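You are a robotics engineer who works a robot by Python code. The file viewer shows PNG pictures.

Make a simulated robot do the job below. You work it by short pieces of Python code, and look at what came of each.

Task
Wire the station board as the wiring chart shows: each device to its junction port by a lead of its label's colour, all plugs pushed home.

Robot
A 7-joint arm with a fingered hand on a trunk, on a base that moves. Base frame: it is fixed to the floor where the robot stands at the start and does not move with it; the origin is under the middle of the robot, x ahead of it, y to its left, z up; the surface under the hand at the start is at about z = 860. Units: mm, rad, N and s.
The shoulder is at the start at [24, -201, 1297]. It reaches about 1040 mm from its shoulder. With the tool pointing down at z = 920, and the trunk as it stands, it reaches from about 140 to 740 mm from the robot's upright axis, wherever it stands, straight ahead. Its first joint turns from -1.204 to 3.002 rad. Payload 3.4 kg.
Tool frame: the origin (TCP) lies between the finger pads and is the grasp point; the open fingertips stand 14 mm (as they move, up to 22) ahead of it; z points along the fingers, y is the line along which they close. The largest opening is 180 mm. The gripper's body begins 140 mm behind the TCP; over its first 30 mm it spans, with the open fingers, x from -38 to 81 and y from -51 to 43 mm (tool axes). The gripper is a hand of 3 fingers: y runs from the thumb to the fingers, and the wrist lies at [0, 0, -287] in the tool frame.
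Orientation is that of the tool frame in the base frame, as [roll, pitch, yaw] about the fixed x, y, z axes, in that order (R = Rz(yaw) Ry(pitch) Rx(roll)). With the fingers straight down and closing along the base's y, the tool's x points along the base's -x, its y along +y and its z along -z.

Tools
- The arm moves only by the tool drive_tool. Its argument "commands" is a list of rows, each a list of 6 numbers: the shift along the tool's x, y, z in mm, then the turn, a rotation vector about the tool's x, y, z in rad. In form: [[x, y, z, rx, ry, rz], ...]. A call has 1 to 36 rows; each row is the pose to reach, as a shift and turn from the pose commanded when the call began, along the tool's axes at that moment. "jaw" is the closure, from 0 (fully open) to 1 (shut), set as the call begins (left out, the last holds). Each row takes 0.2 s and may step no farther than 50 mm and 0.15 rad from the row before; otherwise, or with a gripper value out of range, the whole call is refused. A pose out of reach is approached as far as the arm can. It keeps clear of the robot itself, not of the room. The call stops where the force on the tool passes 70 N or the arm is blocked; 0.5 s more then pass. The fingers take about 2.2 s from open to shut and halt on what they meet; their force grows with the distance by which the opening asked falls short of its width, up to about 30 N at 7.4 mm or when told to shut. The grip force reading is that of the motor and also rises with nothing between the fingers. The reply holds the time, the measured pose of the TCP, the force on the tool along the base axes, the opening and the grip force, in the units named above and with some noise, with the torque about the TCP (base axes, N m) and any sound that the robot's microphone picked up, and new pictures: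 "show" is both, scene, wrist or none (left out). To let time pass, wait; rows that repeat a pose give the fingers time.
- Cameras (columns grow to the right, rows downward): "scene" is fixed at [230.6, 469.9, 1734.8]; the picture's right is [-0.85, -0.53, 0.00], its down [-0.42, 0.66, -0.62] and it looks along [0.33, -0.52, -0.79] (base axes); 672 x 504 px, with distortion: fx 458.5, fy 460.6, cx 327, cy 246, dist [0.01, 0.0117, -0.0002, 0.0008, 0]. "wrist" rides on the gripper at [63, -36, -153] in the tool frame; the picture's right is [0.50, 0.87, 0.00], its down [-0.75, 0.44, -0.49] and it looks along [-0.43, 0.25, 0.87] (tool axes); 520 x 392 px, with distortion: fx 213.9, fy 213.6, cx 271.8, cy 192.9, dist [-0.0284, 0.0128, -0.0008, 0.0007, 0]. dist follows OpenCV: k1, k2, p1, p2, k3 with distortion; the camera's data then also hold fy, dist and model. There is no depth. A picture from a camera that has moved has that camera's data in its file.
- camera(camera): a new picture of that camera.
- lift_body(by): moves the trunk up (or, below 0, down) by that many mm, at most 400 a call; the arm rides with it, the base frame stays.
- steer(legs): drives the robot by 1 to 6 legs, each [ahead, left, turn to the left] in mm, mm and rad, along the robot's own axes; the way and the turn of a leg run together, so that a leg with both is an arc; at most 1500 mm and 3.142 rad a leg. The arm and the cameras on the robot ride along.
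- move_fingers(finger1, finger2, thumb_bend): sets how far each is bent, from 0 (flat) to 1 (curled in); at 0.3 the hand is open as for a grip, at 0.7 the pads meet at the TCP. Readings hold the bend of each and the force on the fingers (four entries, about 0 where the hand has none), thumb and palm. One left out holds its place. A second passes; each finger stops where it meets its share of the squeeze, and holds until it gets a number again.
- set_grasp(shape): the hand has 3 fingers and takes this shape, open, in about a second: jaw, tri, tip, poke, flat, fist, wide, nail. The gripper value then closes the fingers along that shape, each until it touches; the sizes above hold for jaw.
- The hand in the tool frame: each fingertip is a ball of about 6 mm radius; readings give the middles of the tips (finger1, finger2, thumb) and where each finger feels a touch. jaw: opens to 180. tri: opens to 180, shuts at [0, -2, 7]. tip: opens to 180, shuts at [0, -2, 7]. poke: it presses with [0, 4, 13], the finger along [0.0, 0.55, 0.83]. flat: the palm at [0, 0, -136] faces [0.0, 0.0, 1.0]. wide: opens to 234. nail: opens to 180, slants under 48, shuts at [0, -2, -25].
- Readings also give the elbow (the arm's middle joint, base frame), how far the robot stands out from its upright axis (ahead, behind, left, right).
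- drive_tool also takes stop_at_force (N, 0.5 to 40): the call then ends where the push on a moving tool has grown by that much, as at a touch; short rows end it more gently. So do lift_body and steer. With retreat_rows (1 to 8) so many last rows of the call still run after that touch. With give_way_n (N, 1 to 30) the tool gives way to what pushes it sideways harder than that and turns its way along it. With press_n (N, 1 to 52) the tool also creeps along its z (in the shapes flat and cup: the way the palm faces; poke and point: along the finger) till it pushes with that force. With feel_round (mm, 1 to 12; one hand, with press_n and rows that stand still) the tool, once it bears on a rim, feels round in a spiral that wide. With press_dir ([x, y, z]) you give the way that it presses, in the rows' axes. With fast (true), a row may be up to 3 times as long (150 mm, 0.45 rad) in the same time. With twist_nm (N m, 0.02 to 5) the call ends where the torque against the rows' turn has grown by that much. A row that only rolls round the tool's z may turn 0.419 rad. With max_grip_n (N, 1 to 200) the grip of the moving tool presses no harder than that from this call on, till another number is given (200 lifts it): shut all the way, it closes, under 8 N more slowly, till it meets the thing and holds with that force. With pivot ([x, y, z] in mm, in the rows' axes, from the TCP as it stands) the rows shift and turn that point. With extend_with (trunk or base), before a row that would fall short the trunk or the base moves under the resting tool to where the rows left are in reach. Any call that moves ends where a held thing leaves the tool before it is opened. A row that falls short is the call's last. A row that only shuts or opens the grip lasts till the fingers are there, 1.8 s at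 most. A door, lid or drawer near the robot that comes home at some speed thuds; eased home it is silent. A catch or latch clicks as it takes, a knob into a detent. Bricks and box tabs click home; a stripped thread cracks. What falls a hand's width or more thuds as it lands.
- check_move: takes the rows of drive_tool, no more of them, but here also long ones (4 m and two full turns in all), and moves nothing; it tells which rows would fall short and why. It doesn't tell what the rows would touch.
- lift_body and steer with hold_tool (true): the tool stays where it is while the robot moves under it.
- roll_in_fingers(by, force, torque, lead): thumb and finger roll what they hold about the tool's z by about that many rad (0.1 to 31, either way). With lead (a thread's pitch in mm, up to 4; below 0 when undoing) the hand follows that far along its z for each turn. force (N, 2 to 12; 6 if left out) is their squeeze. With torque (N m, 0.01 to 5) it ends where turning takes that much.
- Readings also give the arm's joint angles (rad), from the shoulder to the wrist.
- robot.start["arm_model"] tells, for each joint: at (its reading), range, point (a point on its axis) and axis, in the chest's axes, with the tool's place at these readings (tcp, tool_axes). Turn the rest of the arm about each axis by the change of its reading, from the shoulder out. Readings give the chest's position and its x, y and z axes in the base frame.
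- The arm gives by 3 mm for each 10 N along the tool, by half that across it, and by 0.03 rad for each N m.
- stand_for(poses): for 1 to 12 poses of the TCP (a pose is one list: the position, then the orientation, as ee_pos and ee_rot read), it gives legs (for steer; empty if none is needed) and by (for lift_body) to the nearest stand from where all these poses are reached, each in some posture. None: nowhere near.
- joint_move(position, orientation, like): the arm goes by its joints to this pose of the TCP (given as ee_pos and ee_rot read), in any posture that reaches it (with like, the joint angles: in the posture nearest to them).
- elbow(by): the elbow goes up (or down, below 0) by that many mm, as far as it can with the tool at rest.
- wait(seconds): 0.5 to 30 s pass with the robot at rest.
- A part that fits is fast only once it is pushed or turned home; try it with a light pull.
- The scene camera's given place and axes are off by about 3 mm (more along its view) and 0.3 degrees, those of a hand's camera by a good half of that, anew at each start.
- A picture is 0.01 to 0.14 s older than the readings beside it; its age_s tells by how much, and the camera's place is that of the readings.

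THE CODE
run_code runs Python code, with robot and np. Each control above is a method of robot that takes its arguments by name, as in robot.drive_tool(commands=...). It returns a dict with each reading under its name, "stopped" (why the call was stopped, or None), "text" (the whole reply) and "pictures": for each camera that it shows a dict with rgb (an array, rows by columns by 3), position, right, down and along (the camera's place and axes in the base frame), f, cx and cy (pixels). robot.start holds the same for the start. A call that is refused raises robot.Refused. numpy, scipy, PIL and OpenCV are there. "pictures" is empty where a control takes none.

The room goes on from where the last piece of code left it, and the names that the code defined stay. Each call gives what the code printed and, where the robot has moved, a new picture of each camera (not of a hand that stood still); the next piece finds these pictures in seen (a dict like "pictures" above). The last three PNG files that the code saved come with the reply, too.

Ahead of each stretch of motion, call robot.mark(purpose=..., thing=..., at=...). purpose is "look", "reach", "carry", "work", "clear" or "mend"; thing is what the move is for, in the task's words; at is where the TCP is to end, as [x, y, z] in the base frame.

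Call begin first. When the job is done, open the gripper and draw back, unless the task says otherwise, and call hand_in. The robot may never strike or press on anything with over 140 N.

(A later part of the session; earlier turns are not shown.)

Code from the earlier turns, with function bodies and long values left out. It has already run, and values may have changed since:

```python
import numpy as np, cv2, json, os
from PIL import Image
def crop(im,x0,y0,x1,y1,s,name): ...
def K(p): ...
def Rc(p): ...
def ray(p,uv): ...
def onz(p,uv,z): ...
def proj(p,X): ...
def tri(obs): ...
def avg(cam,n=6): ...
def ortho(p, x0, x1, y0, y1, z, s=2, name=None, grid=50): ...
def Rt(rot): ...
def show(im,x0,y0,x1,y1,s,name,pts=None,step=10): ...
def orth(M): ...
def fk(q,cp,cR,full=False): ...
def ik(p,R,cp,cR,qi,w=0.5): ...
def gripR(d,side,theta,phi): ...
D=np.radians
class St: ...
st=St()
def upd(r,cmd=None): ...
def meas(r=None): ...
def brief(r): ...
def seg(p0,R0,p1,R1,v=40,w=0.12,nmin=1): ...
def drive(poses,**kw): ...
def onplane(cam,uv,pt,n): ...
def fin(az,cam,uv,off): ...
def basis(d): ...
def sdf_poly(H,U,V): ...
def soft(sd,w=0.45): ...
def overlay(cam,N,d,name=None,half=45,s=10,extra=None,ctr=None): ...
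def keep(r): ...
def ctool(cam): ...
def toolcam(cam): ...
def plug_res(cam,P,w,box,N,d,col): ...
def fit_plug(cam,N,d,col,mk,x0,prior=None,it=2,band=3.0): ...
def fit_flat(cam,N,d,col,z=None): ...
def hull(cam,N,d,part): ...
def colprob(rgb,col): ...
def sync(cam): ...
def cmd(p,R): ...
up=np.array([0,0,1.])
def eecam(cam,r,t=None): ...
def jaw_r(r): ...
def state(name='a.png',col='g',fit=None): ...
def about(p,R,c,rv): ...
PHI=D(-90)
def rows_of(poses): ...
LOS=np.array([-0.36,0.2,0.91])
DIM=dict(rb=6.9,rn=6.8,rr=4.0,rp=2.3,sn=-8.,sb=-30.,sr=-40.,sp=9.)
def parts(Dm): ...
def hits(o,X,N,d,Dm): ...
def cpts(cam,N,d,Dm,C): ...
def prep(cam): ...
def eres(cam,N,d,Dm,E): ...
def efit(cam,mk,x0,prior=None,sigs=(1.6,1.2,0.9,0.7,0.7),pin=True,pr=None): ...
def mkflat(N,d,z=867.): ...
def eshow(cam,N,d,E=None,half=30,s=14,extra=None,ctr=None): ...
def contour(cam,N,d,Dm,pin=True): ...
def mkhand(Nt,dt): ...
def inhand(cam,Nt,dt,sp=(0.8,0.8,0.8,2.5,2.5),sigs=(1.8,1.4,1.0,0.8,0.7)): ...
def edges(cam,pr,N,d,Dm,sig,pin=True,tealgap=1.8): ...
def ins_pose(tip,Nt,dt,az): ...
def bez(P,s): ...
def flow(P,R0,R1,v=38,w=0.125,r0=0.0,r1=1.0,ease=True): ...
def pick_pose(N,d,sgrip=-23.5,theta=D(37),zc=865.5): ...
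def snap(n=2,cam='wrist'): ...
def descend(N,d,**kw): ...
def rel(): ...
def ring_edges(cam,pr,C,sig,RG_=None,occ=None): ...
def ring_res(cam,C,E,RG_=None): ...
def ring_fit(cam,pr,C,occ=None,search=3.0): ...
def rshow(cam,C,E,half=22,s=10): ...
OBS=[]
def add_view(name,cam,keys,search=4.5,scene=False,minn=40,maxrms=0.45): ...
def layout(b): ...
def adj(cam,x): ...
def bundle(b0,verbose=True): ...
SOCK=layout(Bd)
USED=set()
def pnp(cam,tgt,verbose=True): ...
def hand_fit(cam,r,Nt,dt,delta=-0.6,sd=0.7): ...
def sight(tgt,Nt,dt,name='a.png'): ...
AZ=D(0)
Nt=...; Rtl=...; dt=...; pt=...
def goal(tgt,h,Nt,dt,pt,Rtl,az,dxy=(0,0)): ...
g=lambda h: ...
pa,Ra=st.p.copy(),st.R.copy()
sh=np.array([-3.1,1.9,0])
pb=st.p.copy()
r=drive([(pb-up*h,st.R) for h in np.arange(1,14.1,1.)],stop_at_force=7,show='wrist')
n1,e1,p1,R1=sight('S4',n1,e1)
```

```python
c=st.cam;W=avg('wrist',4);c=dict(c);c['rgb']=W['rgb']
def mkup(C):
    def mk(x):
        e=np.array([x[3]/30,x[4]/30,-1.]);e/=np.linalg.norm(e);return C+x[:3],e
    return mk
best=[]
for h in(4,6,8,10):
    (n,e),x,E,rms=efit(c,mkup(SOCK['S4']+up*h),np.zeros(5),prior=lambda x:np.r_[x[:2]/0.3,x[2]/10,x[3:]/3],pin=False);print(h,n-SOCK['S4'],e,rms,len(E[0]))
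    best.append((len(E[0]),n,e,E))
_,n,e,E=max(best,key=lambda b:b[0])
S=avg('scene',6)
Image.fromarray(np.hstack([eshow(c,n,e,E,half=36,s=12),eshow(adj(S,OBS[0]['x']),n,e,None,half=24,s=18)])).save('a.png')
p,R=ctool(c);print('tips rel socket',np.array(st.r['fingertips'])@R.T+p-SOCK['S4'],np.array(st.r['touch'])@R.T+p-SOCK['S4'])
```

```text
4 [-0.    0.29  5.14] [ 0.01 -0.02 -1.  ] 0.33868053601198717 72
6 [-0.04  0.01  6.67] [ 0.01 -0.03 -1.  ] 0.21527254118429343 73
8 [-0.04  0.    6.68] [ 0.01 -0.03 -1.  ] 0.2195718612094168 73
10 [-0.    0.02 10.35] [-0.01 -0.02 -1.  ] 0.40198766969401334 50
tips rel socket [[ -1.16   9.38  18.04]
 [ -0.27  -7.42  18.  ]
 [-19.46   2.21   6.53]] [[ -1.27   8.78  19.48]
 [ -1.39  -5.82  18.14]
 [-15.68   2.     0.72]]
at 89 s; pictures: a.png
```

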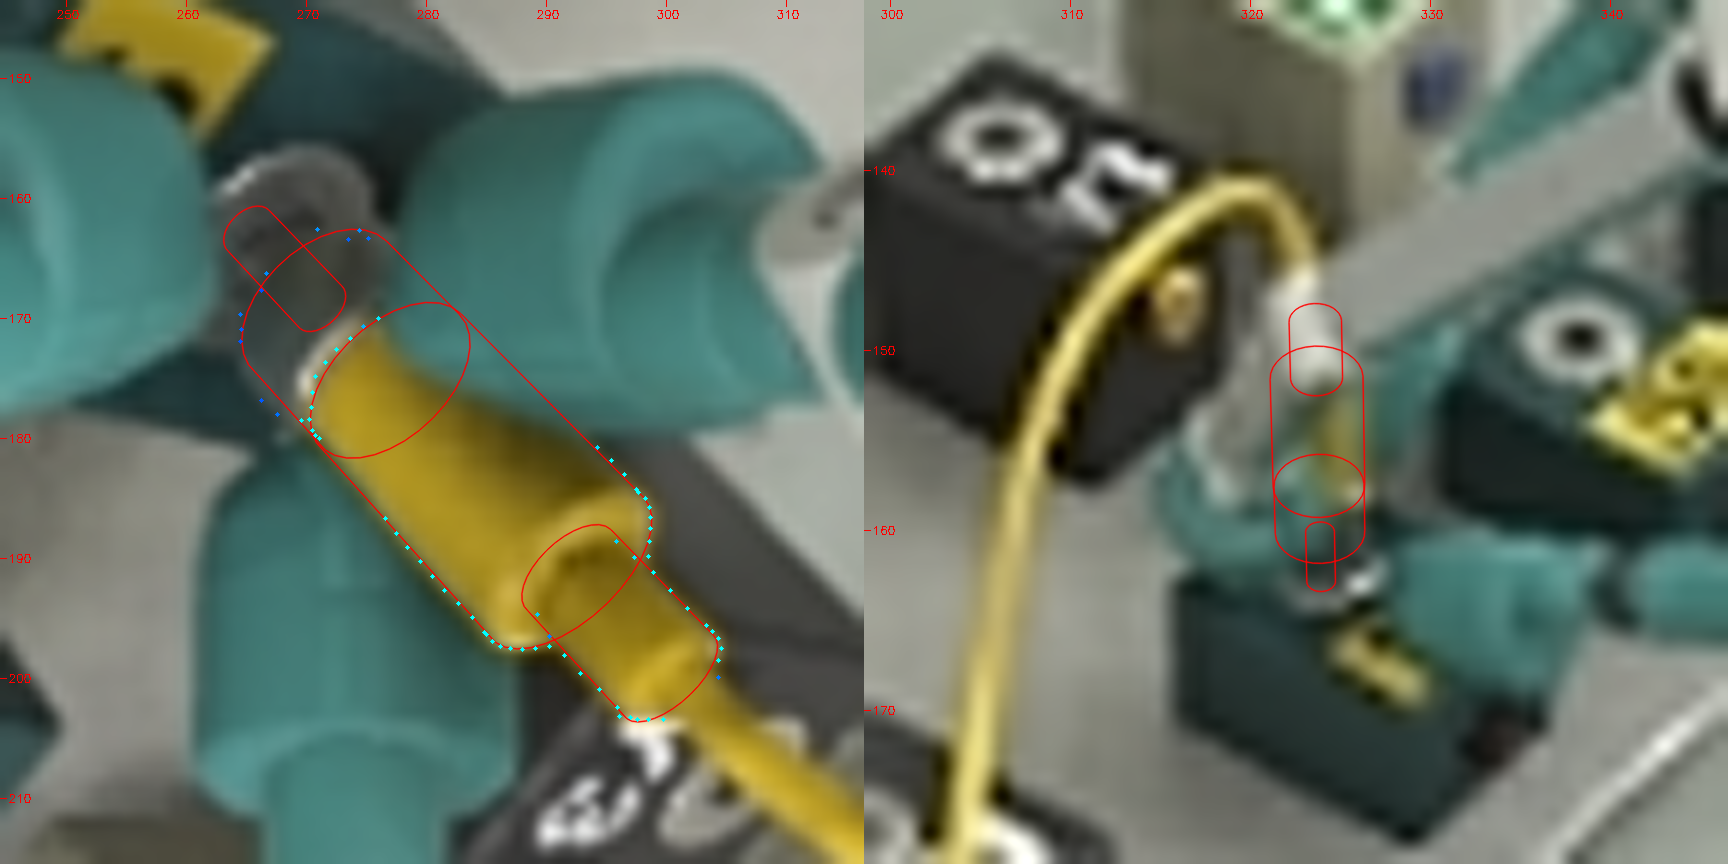

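```python
robot.mark(purpose='work',thing='yellow lead plug into S4',at=[733,-328,936])
r=keep(robot.move_fingers(finger1=0.66,finger2=0.66));brief(r)
st.p,st.R=meas()
sh=np.array([1.0,-1.0,0])
r=drive([(st.p+sh*min(1,h/10)+up*h,st.R) for h in(5,13,21,26)],show='wrist');brief(r)
def upright(tgt,h0,cam=None,name='a.png',hs=(-2,0,2)):
    r=st.r;cam=eecam(r['pictures']['wrist'],r) if r['pictures'] else snap(1)
    c,o,EE=pnp(cam,tgt);best=[];pr=prep(c)
    for h in hs:
        (n,e),x,E,rms=efit(c,mkup(SOCK[tgt]+up*(h0+h)),np.zeros(5),prior=lambda x:np.r_[x[:2]/0.3,x[2]/10,x[3:]/3],pin=False,pr=pr,sigs=(1.8,1.2,0.8,0.7))
        best.append((E[3].sum()*(1-min(rms,.8)),n,e,E,rms))
    _,n,e,E,rms=max(best,key=lambda b:b[0]);p,R=ctool(c)
    print('nut above socket',n-SOCK[tgt],'dir',e.round(3),'rms %.2f n=%d'%(rms,len(E[0])),'tips rel socket',(np.array(r['fingertips'])@R.T+p-SOCK[tgt]).round(1).tolist())
    Image.fromarray(eshow(c,n,e,E,half=36,s=12)).save(name);st.cam=c;return n,e
n,e=upright('S4',6.7)
```

```text
t 91.1 stop None pos [732.4, -327.6, 916.7] rot [2.481, 0.002, 1.57] F [-0.2, -0.3, 3.4] M [0.02, 0.0, 0.0] open 12.4 gf 2.2 
   ff [0.4, 0.9, 0.0, 0.0, 3.2, 0.1] tips [[12.6, 8.3, 9.3], [-10.0, 7.6, 10.7], [0.8, -15.1, 7.1]] bend [0.66, 0.67, 0.66] q [1.435, 1.36, -1.719, 1.904, -2.194, 0.787, -2.316]
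   extra {'mean force': [0.24, 0.03, 2.23], 'touch': [[7.9, 8.7, 9.2], [-6.3, 6.7, 10.1], [-0.1, -16.3, 13.9]]}
t 92.6 stop stopped in row 4: the held thing left the tool; the commanded pose is now the measured one pos [732.9, -328.8, 937.9] rot [2.481, 0.002, 1.57] F [-0.1, -1.1, 0.0] M [0.0, 0.01, 0.0] open 11.9 gf 0.1 
   ff [0.0, 0.0, 0.0, 0.1, 0.1, 0.0] tips [[12.9, 8.4, 8.0], [-13.1, 8.0, 7.1], [-0.2, -15.6, 7.3]] bend [0.66, 0.66, 0.66] q [1.459, 1.375, -1.693, 1.915, -2.145, 0.82, -2.36]
   extra {"joints allow a turn about the tool's z of": [5.411, -0.698], 'stopped in row 4': 'the held thing left the tool; the commanded pose is now the measured one'}
pnp [ 1.    1.37 -1.11  2.79  0.15 -0.5 ] {'X8': 0.15, 'X4': 0.23, 'X5': 0.09, 'X10': 0.07, 'S4': 0.29, 'S5': 0.1, 'S6': 0.12} TCP shift [ 0.96  1.58 -1.3 ]
nut above socket [-0.04 -0.33  4.09] dir [-0.   -0.02 -1.  ] rms 0.35 n=63 tips rel socket [[1.5, 12.7, 40.6], [0.6, -13.3, 41.1], [-17.9, -0.3, 26.4]]
at 93 s; pictures: scene, wrist, a.png
```

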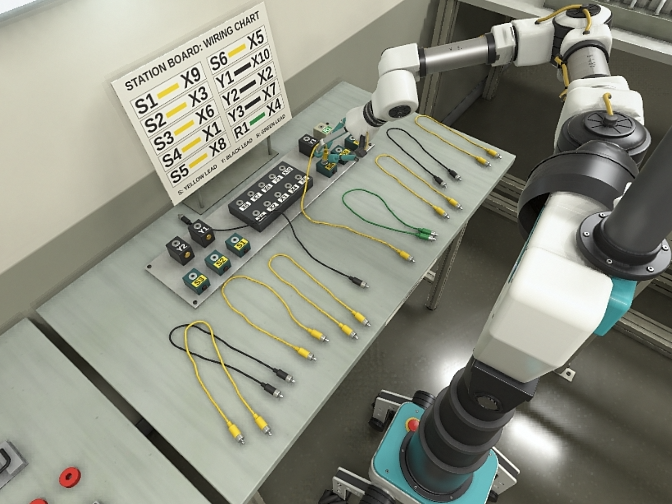

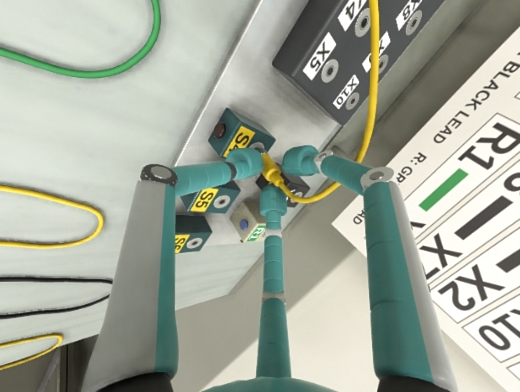

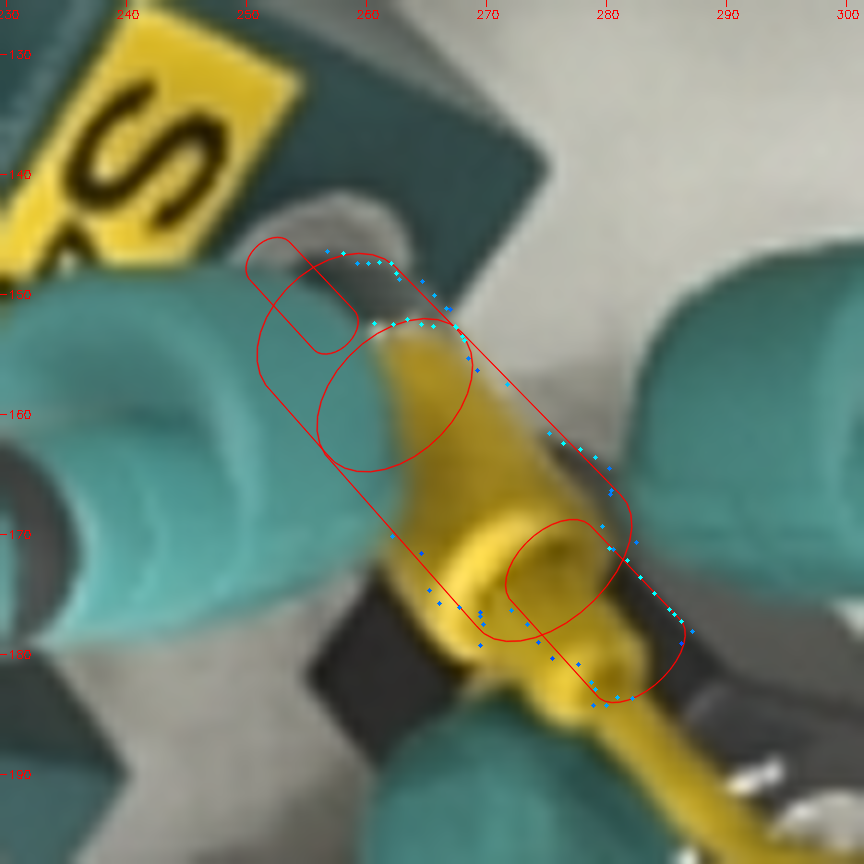

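```python
def upright(tgt,h0,c=None,name='a.png',hs=(0,),tilts=((0,0),),sp=5):
    r=st.r
    if c is None:
        cam=eecam(r['pictures']['wrist'],r) if r['pictures'] else snap(1);c,o,EE=pnp(cam,tgt)
    best=[];pr=prep(c);M=SOCK[tgt]
    def mk(x):  # the axis passes through the mouth
        e=np.array([x[3]/30,x[4]/30,-1.]);e/=np.linalg.norm(e);return M+[x[0],x[1],0]-e*x[2],e
    for h in hs:
      for t in tilts:
        (n,e),x,E,rms=efit(c,mk,[0,0,h0+h,t[0],t[1]],prior=lambda x:np.r_[x[:2]/0.3,(x[2]-h0)/10,x[3:]/sp],pin=False,pr=pr,sigs=(1.8,1.2,0.8,0.7))
        best.append((E[3].sum()*(1-min(rms,.8)),n,e,E,rms,x))
    _,n,e,E,rms,x=max(best,key=lambda b:b[0]);p,R=ctool(c)
    print('gap under nut %.1f'%x[2],'dir',e.round(3),'rms %.2f n=%d'%(rms,len(E[0])),'sleeve at',(n-e*36-M).round(1),'tips rel socket',(np.array(r['fingertips'])@R.T+p-M).round(1).tolist())
    Image.fromarray(eshow(c,n,e,E,half=36,s=12)).save(name);st.cam=c;return n,e
n,e=upright('S4',6.5,st.cam,hs=(0,),tilts=((2,2),(3,0),(0,3),(3,3)))
```

```text
gap under nut 6.7 dir [ 0.12  0.01 -0.99] rms 0.35 n=76 sleeve at [-5.3 -0.4 42.4] tips rel socket [[1.5, 12.7, 40.6], [0.6, -13.3, 41.1], [-17.9, -0.3, 26.4]]
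at 93 s; pictures: a.png
```

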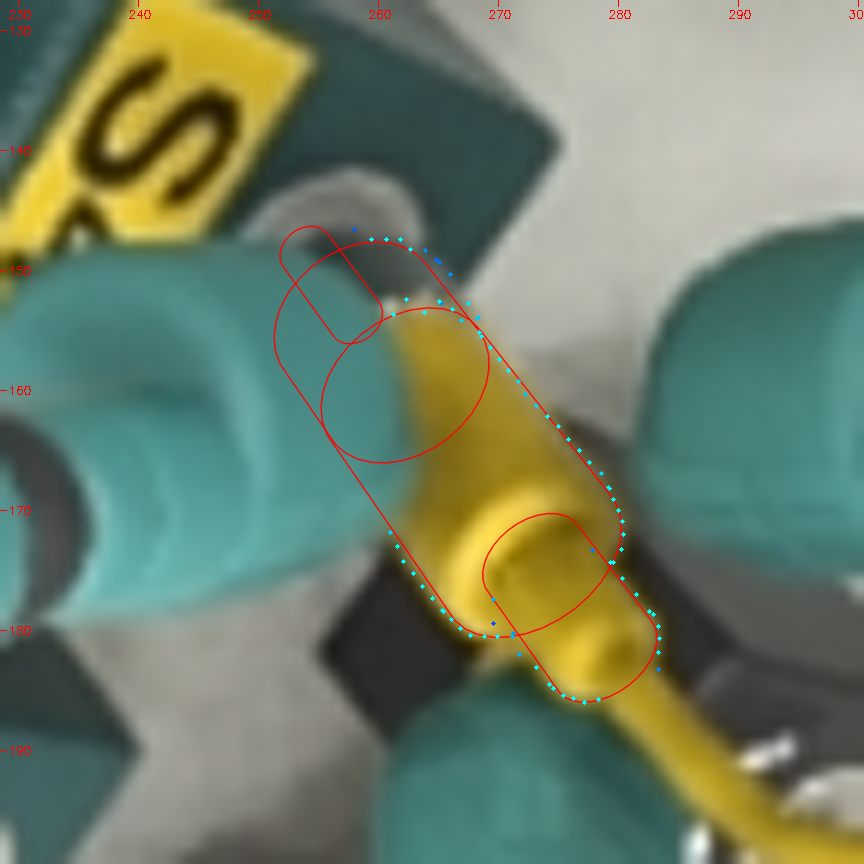

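```python
st.p,st.R=meas()
r=drive([(st.p+[-2,0,3.5],st.R),(st.p+[-4.5,0,6],st.R)]);brief(r)
r=keep(robot.move_fingers(finger1=0.72,finger2=0.72));brief(r)
if min(r['finger forces'][:2])<2.5:
    r=keep(robot.move_fingers(finger1=0.72,finger2=0.72));brief(r)
n,e=upright('S4',6.7,tilts=((3,0),(1,0)))
```

```text
t 93.4 stop None pos [730.7, -328.4, 944.3] rot [2.481, 0.002, 1.57] F [-0.6, 0.2, -0.1] M [0.01, 0.01, -0.01] open 11.5 gf 0.0 
   ff [0.0, 0.0, 0.1, 0.1, 0.0, 0.1] tips [[12.2, 8.1, 6.8], [-13.0, 8.1, 7.0], [-0.2, -15.6, 7.3]] bend [0.66, 0.66, 0.66] q [1.464, 1.389, -1.686, 1.93, -2.138, 0.831, -2.367]
   extra {"joints allow a turn about the tool's z of": [5.411, -0.698]}
t 94.5 stop None pos [730.0, -329.5, 944.1] rot [2.481, 0.002, 1.57] F [-0.2, 0.2, 1.9] M [-0.03, -0.04, -0.01] open 6.3 gf 4.4 
   ff [4.6, 4.4, 0.0, 0.1, 0.0, 0.0] tips [[8.3, 4.6, 5.6], [-8.6, 5.5, 6.3], [-0.2, -15.6, 7.3]] bend [0.69, 0.69, 0.66] q [1.464, 1.391, -1.686, 1.932, -2.138, 0.831, -2.367]
   extra {'mean force': [0.48, 0.47, 0.56], 'touch': [[3.5, 4.0, 5.8], [-3.5, 4.0, 6.2], None]}
pnp [-0.96  1.42 -0.83  3.41  1.35 -0.18] {'X8': 0.07, 'X9': 0.05, 'X5': 0.16, 'X10': 0.11, 'S4': 0.35, 'S5': 0.13, 'S6': 0.05} TCP shift [-1.1   1.74 -1.21]
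gap under nut 1.9 dir [-0.02  0.09 -1.  ] rms 0.37 n=51 sleeve at [ 0.7 -3.5 37.8] tips rel socket [[-7.9, 7.6, 46.5], [-6.8, -9.3, 46.4], [-22.9, -0.9, 32.7]]
at 95 s; pictures: scene, wrist, a.png
```

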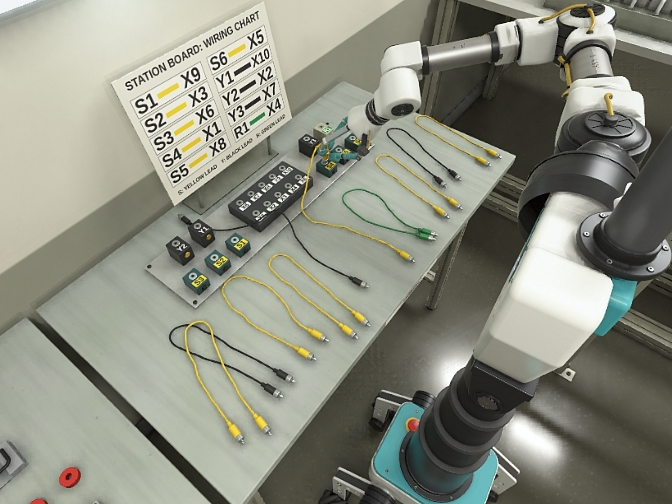

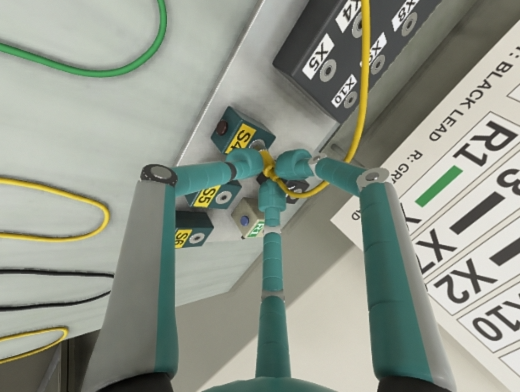

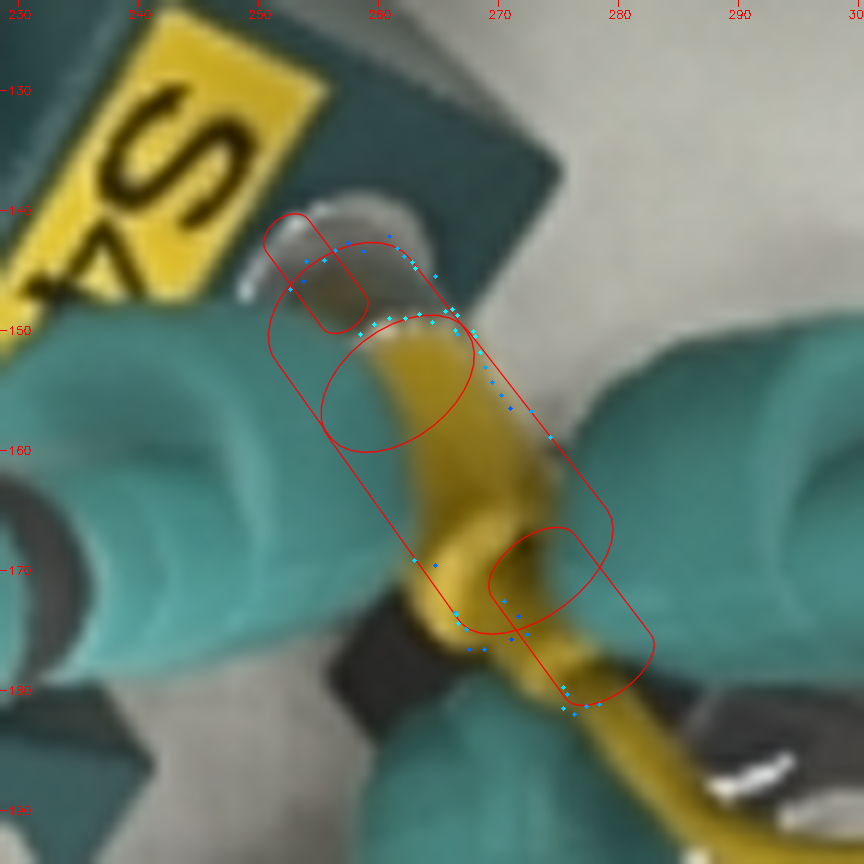

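```python
st.p,st.R=meas();pb=st.p+[6.5,1.0,0]
r=drive([(st.p+[3.2,.5,0],st.R),(pb,st.R)]+[(pb-up*h,st.R) for h in np.arange(1.2,22,1.2)],stop_at_force=14,show='wrist');print(r['text'])
print(meas()[0]-pb)
n,e=upright('S4',3,hs=(-3,0,3))
```

```text
time: 98.9
ee_pos: [738.3, -327.4, 926.7]
ee_rot: [2.471, 0.001, 1.569]
force: [0.3, 1.3, 9.5]
moment: [0.01, -0.11, 0.03]
opening: 11.8
grip_force: 4.9
shape: fingers
bend: [0.69, 0.67, 0.66]
finger forces: [5.3, 4.8, 0.1, 0.0, 0.0, 0.0]
fingertips: [[6.1, 10.0, 4.9], [-8.0, 11.3, 6.2], [-0.8, -15.0, 7.2]]
touch: [[4.3, 6.5, 5.6], [-6.0, 7.9, 6.7], -]
joint angles: [1.429, 1.36, -1.689, 1.897, -2.175, 0.794, -2.339]
elbow: [284.9, -518.4, 1274.6]
joints allow a turn about the tool's z of: [5.411, -0.698]
trunk travel left (down, up): [-402.0, 140.0]
robot x, y, heading: [153.7, 51.1, 0.001]
stands out: [609.0, 279.0, 258.0, 648.0]
chest position: [157.3, 43.0, 1296.2]
chest axes: [[0.9999, 0.0001, -0.0151], [0.0, 1.0, 0.0048], [0.0151, -0.0047, 0.9999]]
heard: snap
[  1.8   1.1 -17.4]
pnp [-0.83  1.87 -0.18  1.34 -0.93  0.91] {'X8': 0.02, 'X9': 0.04, 'X5': 0.08, 'X10': 0.06, 'S5': 0.07, 'S6': 0.06} TCP shift [-0.68  2.12 -0.15]
gap under nut 1.0 dir [-0.01  0.01 -1.  ] rms 0.26 n=58 sleeve at [ 0.4 -0.2 37. ] tips rel socket [[4.6, 7.9, 34.1], [6.4, -6.2, 33.9], [-13.6, 1.0, 16.7]]
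at 99 s; pictures: scene, wrist, a.png
```

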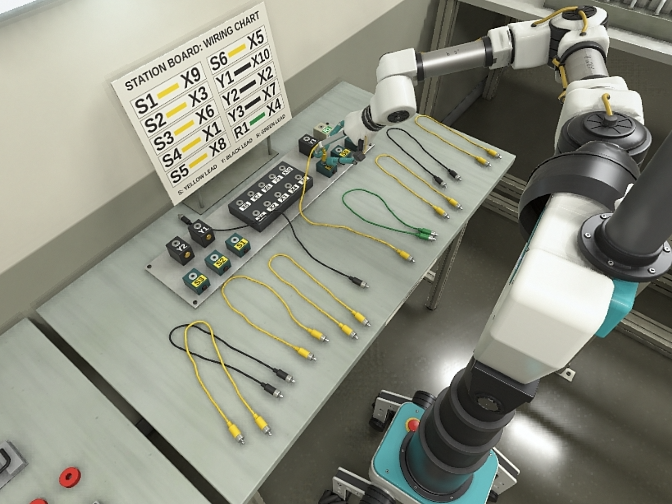

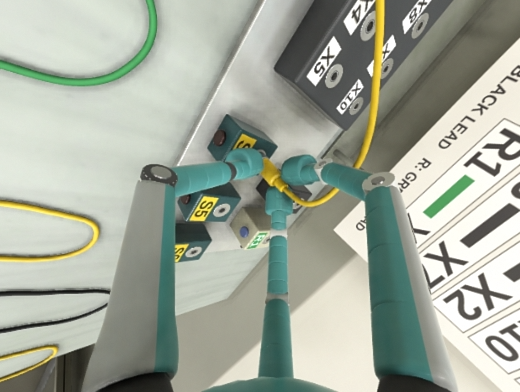

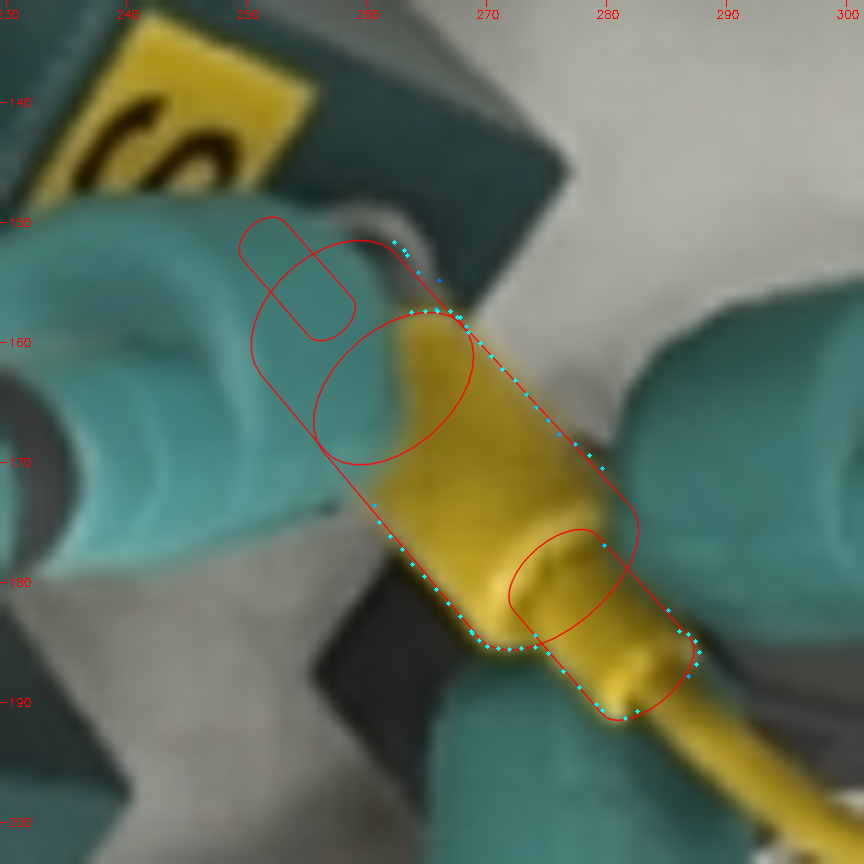

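```python
USED.add('S4')
robot.mark(purpose='work',thing='light pull on the plug in S4',at=[735,-328,937])
pc=st.p.copy()
r=drive([(pc+[-1,0,4],st.R),(pc+[-2.5,0,8],st.R),(pc+[-3.5,0,11],st.R),(pc+[-3.5,0,13],st.R),(pc+[-3.5,0,13],st.R),(pc+[-3.5,0,13],st.R)],show='wrist');brief(r)
n,e=upright('S4',1,hs=(0,3))
```

```text
t 100.4 stop None pos [734.8, -327.8, 934.1] rot [2.482, -0.001, 1.571] F [2.3, -0.5, 0.3] M [-0.01, 0.01, 0.01] open 8.0 gf 1.9 
   ff [2.2, 1.8, 0.0, 0.0, 0.0, 0.1] tips [[7.1, 6.0, 5.3], [-7.7, 7.8, 6.3], [-0.8, -15.0, 7.2]] bend [0.69, 0.68, 0.66] q [1.44, 1.372, -1.681, 1.913, -2.154, 0.817, -2.354]
   extra {'mean force': [2.06, 0.84, 0.18], 'touch': [[3.2, 4.1, 3.7], [-4.9, 5.4, 4.3], None], "joints allow a turn about the tool's z of": [5.411, -0.698]}
pnp [-0.45  1.84 -1.14  0.8   0.67 -1.21] {'X8': 0.05, 'X9': 0.16, 'X5': 0.08, 'X10': 0.06, 'S5': 0.08, 'S6': 0.06} TCP shift [-0.6   1.77 -1.27]
gap under nut -0.6 dir [ 0.08  0.05 -1.  ] rms 0.25 n=59 sleeve at [-2.8 -1.7 35.2] tips rel socket [[-1.7, 8.1, 37.5], [0.3, -6.7, 37.8], [-17.2, 0.3, 23.1]]
at 100 s; pictures: scene, wrist, a.png
```

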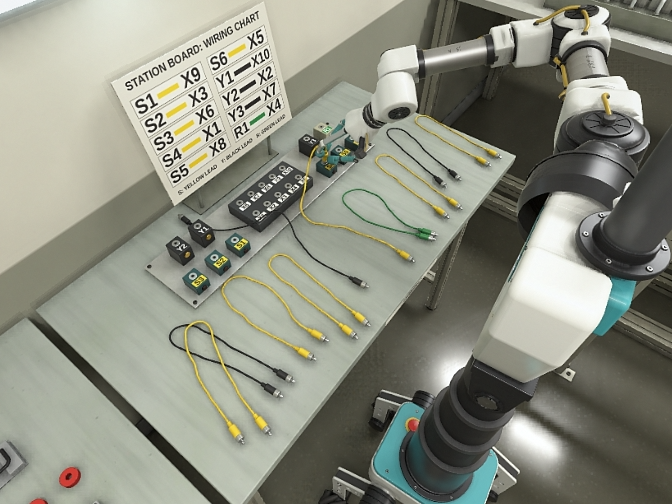

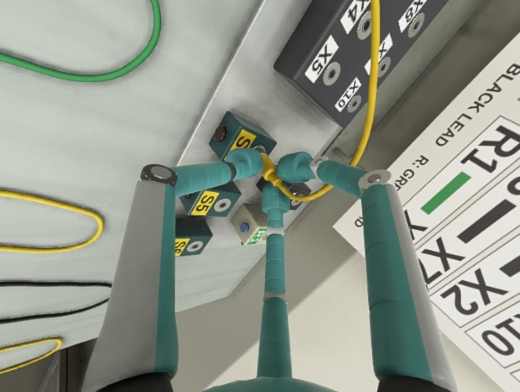

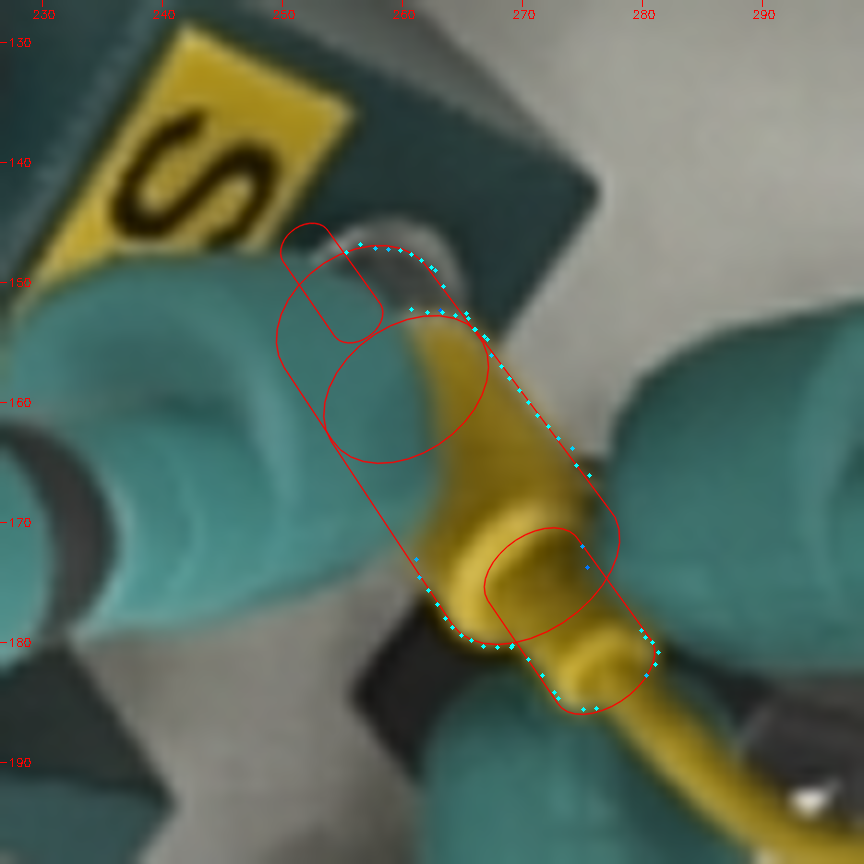

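```python
pc=st.p.copy()
r=drive([(pc+[1.5,0,2],st.R),(pc+[2,0,4.5],st.R),(pc+[2,0,4.5],st.R)],show='wrist');brief(r)
n,e=upright('S4',0.5,hs=(0,3))
S=avg('scene',3);ortho(S,350,900,-450,100,868,2,'b.png')
```

```text
t 101.3 stop None pos [733.7, -327.0, 941.1] rot [2.479, 0.002, 1.569] F [-0.2, 1.5, -0.4] M [0.01, -0.01, 0.01] open 7.7 gf 0.8 
   ff [1.4, 1.0, 0.0, 0.1, 0.6, 0.0] tips [[5.6, 6.2, 5.3], [-7.3, 7.0, 6.1], [0.0, -16.1, 7.0]] bend [0.7, 0.69, 0.66] q [1.447, 1.374, -1.674, 1.916, -2.143, 0.829, -2.363]
   extra {'touch': [[2.0, 3.2, 6.4], [-3.5, 3.1, 5.9], [-1.7, -11.3, 10.0]], "joints allow a turn about the tool's z of": [5.411, -0.698]}
pnp [ 0.95  1.15 -1.41  1.59  0.24  0.21] {'X8': 0.06, 'X4': 0.21, 'X5': 0.13, 'X10': 0.17, 'S5': 0.09, 'S6': 0.01} TCP shift [ 0.94  1.33 -1.54]
gap under nut -1.8 dir [-0.15  0.12 -0.98] rms 0.34 n=54 sleeve at [ 5.3 -4.1 33.5] tips rel socket [[-1.1, 7.0, 44.4], [-0.0, -5.9, 44.2], [-17.7, 1.4, 29.3]]
at 101 s; pictures: scene, wrist, a.png, b.png
```

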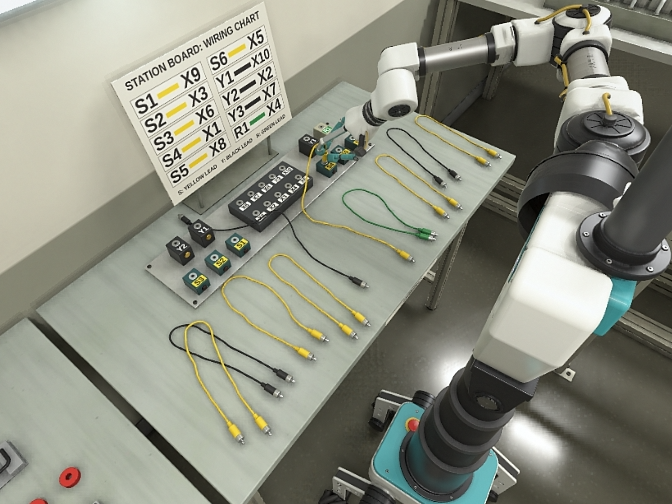

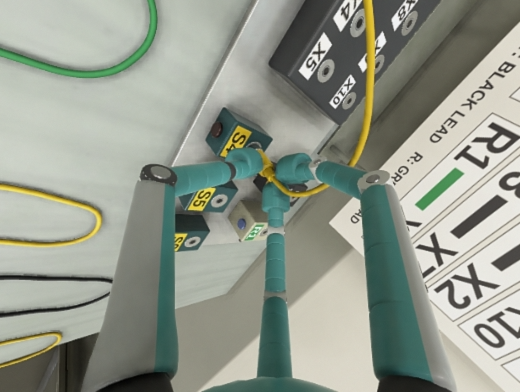

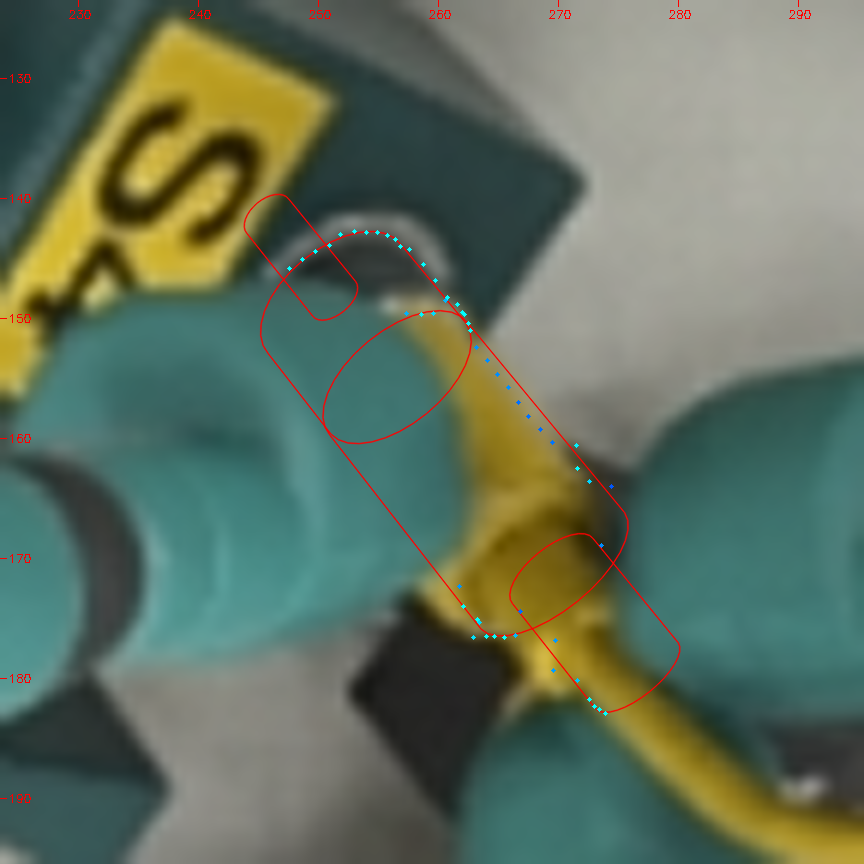

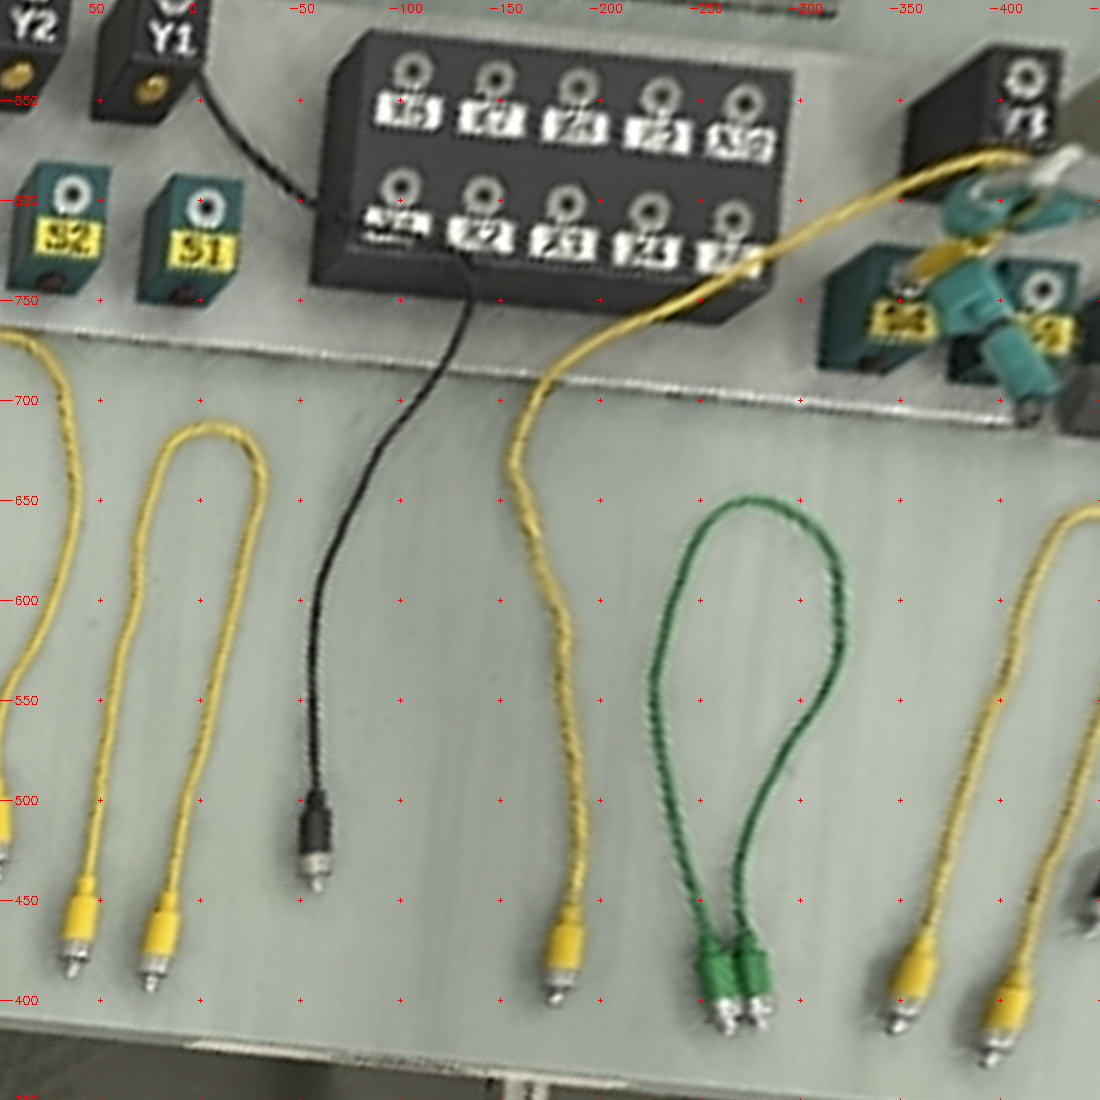

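```python
SADJ=OBS[0]['x']
def scene(n=3): return adj(avg('scene',n),SADJ)
def find(S,guess,yaw,col,show_=None):
    e=np.array([-np.cos(D(yaw)),-np.sin(D(yaw)),0]);n=np.array([guess[0],guess[1],867.])
    n,e,_=fit_flat(S,n,e,col);(n,e),x,E,rms=efit(S,mkflat(n,e),[0,0,0],sigs=(1.0,0.7,0.7))
    print('plug',n,'yaw %.1f rms %.2f n=%d'%(np.degrees(np.arctan2(-e[1],-e[0])),rms,len(E[0])))
    if show_:Image.fromarray(eshow(S,n,e,E,half=20,s=12)).save(show_)
    return n,e
Sa=adj(S,SADJ)
N,d=find(Sa,(406,-178),-12,'y','b.png');col='y'
G=np.array([0,5.5,6.5])
def pick_pose(N,d,sgrip=-35.5,theta=D(38),zc=866.3):
    d=np.array([d[0],d[1],0.]);d/=np.linalg.norm(d)
    R=gripR(d,up,theta,PHI);C=N+d*sgrip;C[2]=zc
    return C-R@G,R
OPEN=dict(finger1=0.662,finger2=0.662,thumb_bend=0.615)
robot.mark(purpose='clear',thing='plug in S4',at=[700,-320,985])
r=keep(robot.move_fingers(**OPEN));brief(r)
def fetch(N,d,col,name='a.png',lift=55,what='',via=None,**kw):
    st.p,st.R=meas();pp,Rp=pick_pose(N,d,**kw);pre=pp-Rp@LOS*26+up*4
    back=-st.R[:,2]
    P=[st.p,st.p+back*lift+up*15,pre+[70,0,80] if via is None else via,pre]
    ps=flow(P,st.R,Rp,v=42,w=0.135,r0=0.1)
    t=robot.check_move(commands=rows_of(ps+[(pp,Rp)]))['text']
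    if 'every row is in reach' not in t: print(t);return None,None
    robot.mark(purpose='reach',thing=what,at=[float(v) for v in pp])
    r=drive(ps,show='wrist');brief(r)
    c=eecam(r['pictures']['wrist'],r);st.cam=c
    n,e=N,d
    if col!='k':n,e,_=fit_flat(c,N,d,col)
    (n,e),x,E,rms=efit(c,mkflat(n,e),[0,0,0],sigs=(2.2,1.6,1.2,0.8,0.7));print('plug',n,'yaw %.1f rms %.2f n=%d'%(np.degrees(np.arctan2(-e[1],-e[0])),rms,len(E[0])),'moved',(n-N).round(1))
    Image.fromarray(eshow(c,n,e,E,half=34,s=11)).save(name);return n,e
N,d=fetch(N,d,'y',what='yellow lead for S4-X1, second plug')
```

```text
plug [ 406.07 -175.55  867.  ] yaw -12.9 rms 0.34 n=144
t 102.3 stop None pos [733.2, -327.1, 940.8] rot [2.479, 0.002, 1.569] F [-0.2, -0.3, -0.4] M [0.01, -0.04, 0.01] open 21.1 gf 0.0 
   ff [0.0, 0.1, 0.0, 0.1, 0.0, 0.0] tips [[12.6, 7.0, 6.1], [-13.6, 8.0, 6.8], [-0.4, -27.3, 7.5]] bend [0.66, 0.66, 0.61] q [1.447, 1.374, -1.674, 1.916, -2.143, 0.829, -2.361]
   extra {'mean force': [0.27, 0.37, -0.01]}
t 105.6 stop None pos [460.8, -179.5, 896.1] rot [-2.234, -0.004, 1.341] F [0.1, -0.1, -1.1] M [-0.02, 0.0, 0.0] open 21.5 gf 0.1 
   ff [0.0, 0.0, 0.0, 0.1, 0.0, 0.0] tips [[12.7, 6.9, 7.2], [-14.0, 7.7, 7.8], [-0.4, -27.3, 7.5]] bend [0.66, 0.66, 0.61] q [1.265, 0.909, -1.784, 1.47, -1.094, 1.747, -2.395]
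   extra {"joints allow a turn about the tool's z of": [5.585, -0.524]}
plug [ 405.32 -179.18  867.  ] yaw -10.7 rms 0.34 n=114 moved [-0.8 -3.6  0. ]
at 106 s; pictures: scene, wrist, b.png, a.png
```

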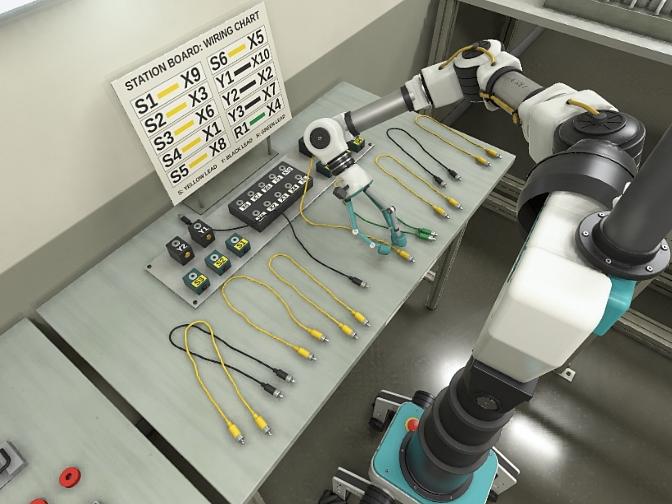

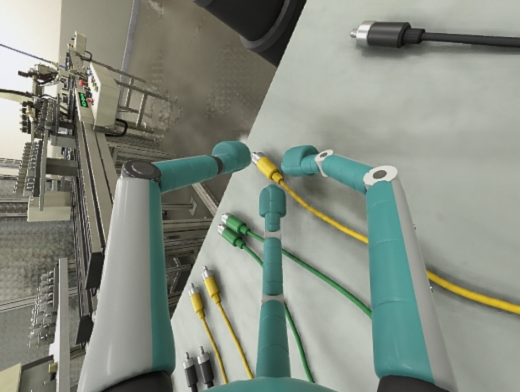

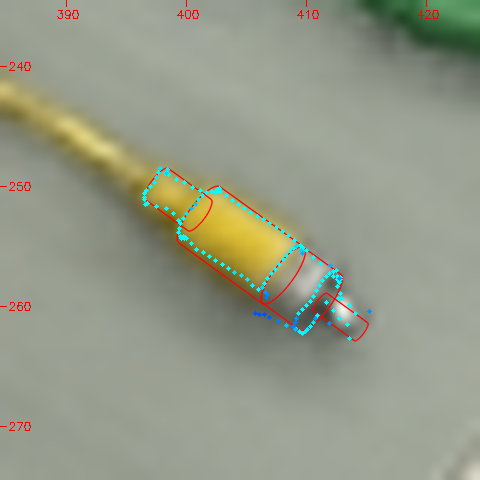

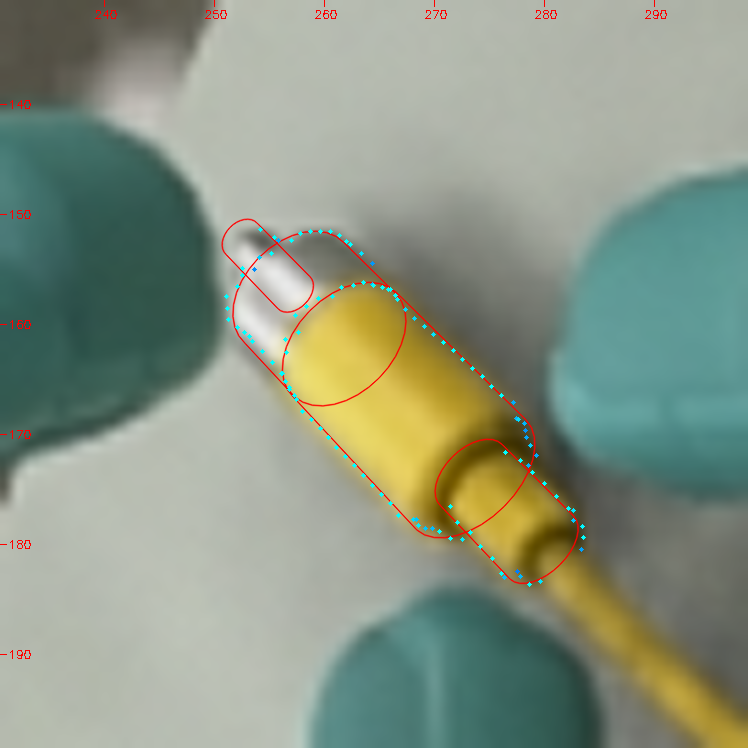

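```python
def pinch(n=3):
    for i in range(n):
        r=keep(robot.move_fingers(finger1=0.72,finger2=0.72));print('  pinch',r['time'],r['finger forces'][:2],r['fingertips'][:2],r.get('touch'),'Fz',r['mean force'][2])
        if min(r['finger forces'][:2])>3.0:return True
    return False
descend(N,d)
ok=pinch();rel()
c=snap(1);p,R=meas()
(n,e),x,E,rms=efit(c,mkflat(N,d),[0,0,0]);print('on table',n,e,rms);Nt,dt=R.T@(n-p),R.T@e;print('in tool',Nt,dt)
im0=eshow(c,n,e,E,half=34,s=11)
if ok:
    robot.mark(purpose='carry',thing='yellow lead plug to X1',at=[775,-80,945])
    r=drive([(st.p+up*h,st.R) for h in(4,12,24,40)],show='wrist');brief(r)
    c=eecam(r['pictures']['wrist'],r)
    n1,e1,E=hand_fit(c,r,Nt,dt,delta=0)
    Image.fromarray(np.hstack([im0,eshow(toolcam(c),n1,e1,E,half=34,s=11)])).save('a.png')
```

```text
t 106.9 stop None pos [442.3, -185.3, 875.2] rot [-2.229, 0.003, 1.386] F [-0.7, -0.9, 3.6] M [0.03, -0.04, -0.02] open 20.0 gf 2.3 
   ff [2.4, 1.9, 0.0, 0.0, 0.0, 0.0] tips [[12.3, 5.8, 7.1], [-12.5, 5.9, 6.7], [-0.4, -27.3, 7.5]] bend [0.67, 0.67, 0.61] q [1.257, 0.913, -1.831, 1.491, -1.121, 1.719, -2.429]
   extra {'touch': [[16.4, 12.7, 10.8], [-13.1, 11.1, 12.4], None], "joints allow a turn about the tool's z of": [5.585, -0.524]}
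tips in plug frame [[-35.4, 13.1, -0.8], [-35.8, -11.7, -0.5], [-14.8, 0.5, 25.2]]
  pinch 108.4 [4.6, 1.8] [[10.6, 5.6, 6.8], [-8.3, 5.7, 5.7]] [[12.9, 11.6, 8.4], [-7.9, 8.7, 7.3], None] Fz 4.36
  pinch 109.4 [6.7, 3.9] [[11.1, 4.4, 7.9], [-5.0, 3.3, 4.8]] [[8.4, 4.7, 8.5], [-0.2, 3.1, 5.4], None] Fz 3.28
tips in plug frame [[-32.8, 11.2, -1.0], [-34.6, -4.9, 1.9], [-13.7, -0.2, 24.3]]
on table [ 403.33 -180.74  867.  ] [-1.    0.06  0.  ] 0.28425510661742087
in tool [ -1.96 -17.55  34.57] [-0.12 -0.61  0.78]
t 110.8 stop None pos [443.8, -185.2, 915.5] rot [-2.231, 0.008, 1.385] F [0.4, -1.2, 0.1] M [0.0, 0.04, 0.01] open 20.5 gf 2.3 
   ff [2.3, 2.5, 0.0, 0.0, 0.0, 0.0] tips [[13.3, 6.2, 7.9], [-2.7, 4.6, 5.0], [-0.4, -27.3, 7.5]] bend [0.66, 0.71, 0.61] q [1.304, 0.948, -1.799, 1.559, -1.101, 1.77, -2.37]
   extra {'touch': [[8.2, 3.8, 7.9], [0.7, 3.5, 6.1], None], "joints allow a turn about the tool's z of": [5.585, -0.524]}
in hand: N [ -0.82 -15.3   37.43] theta 31.8 side -9.2 tip [ -2.42 -20.51  45.82] off-pinch x -0.1 n -1.2 s -37.7 rms 0.39 n=86
at 111 s; pictures: scene, wrist, a.png
```

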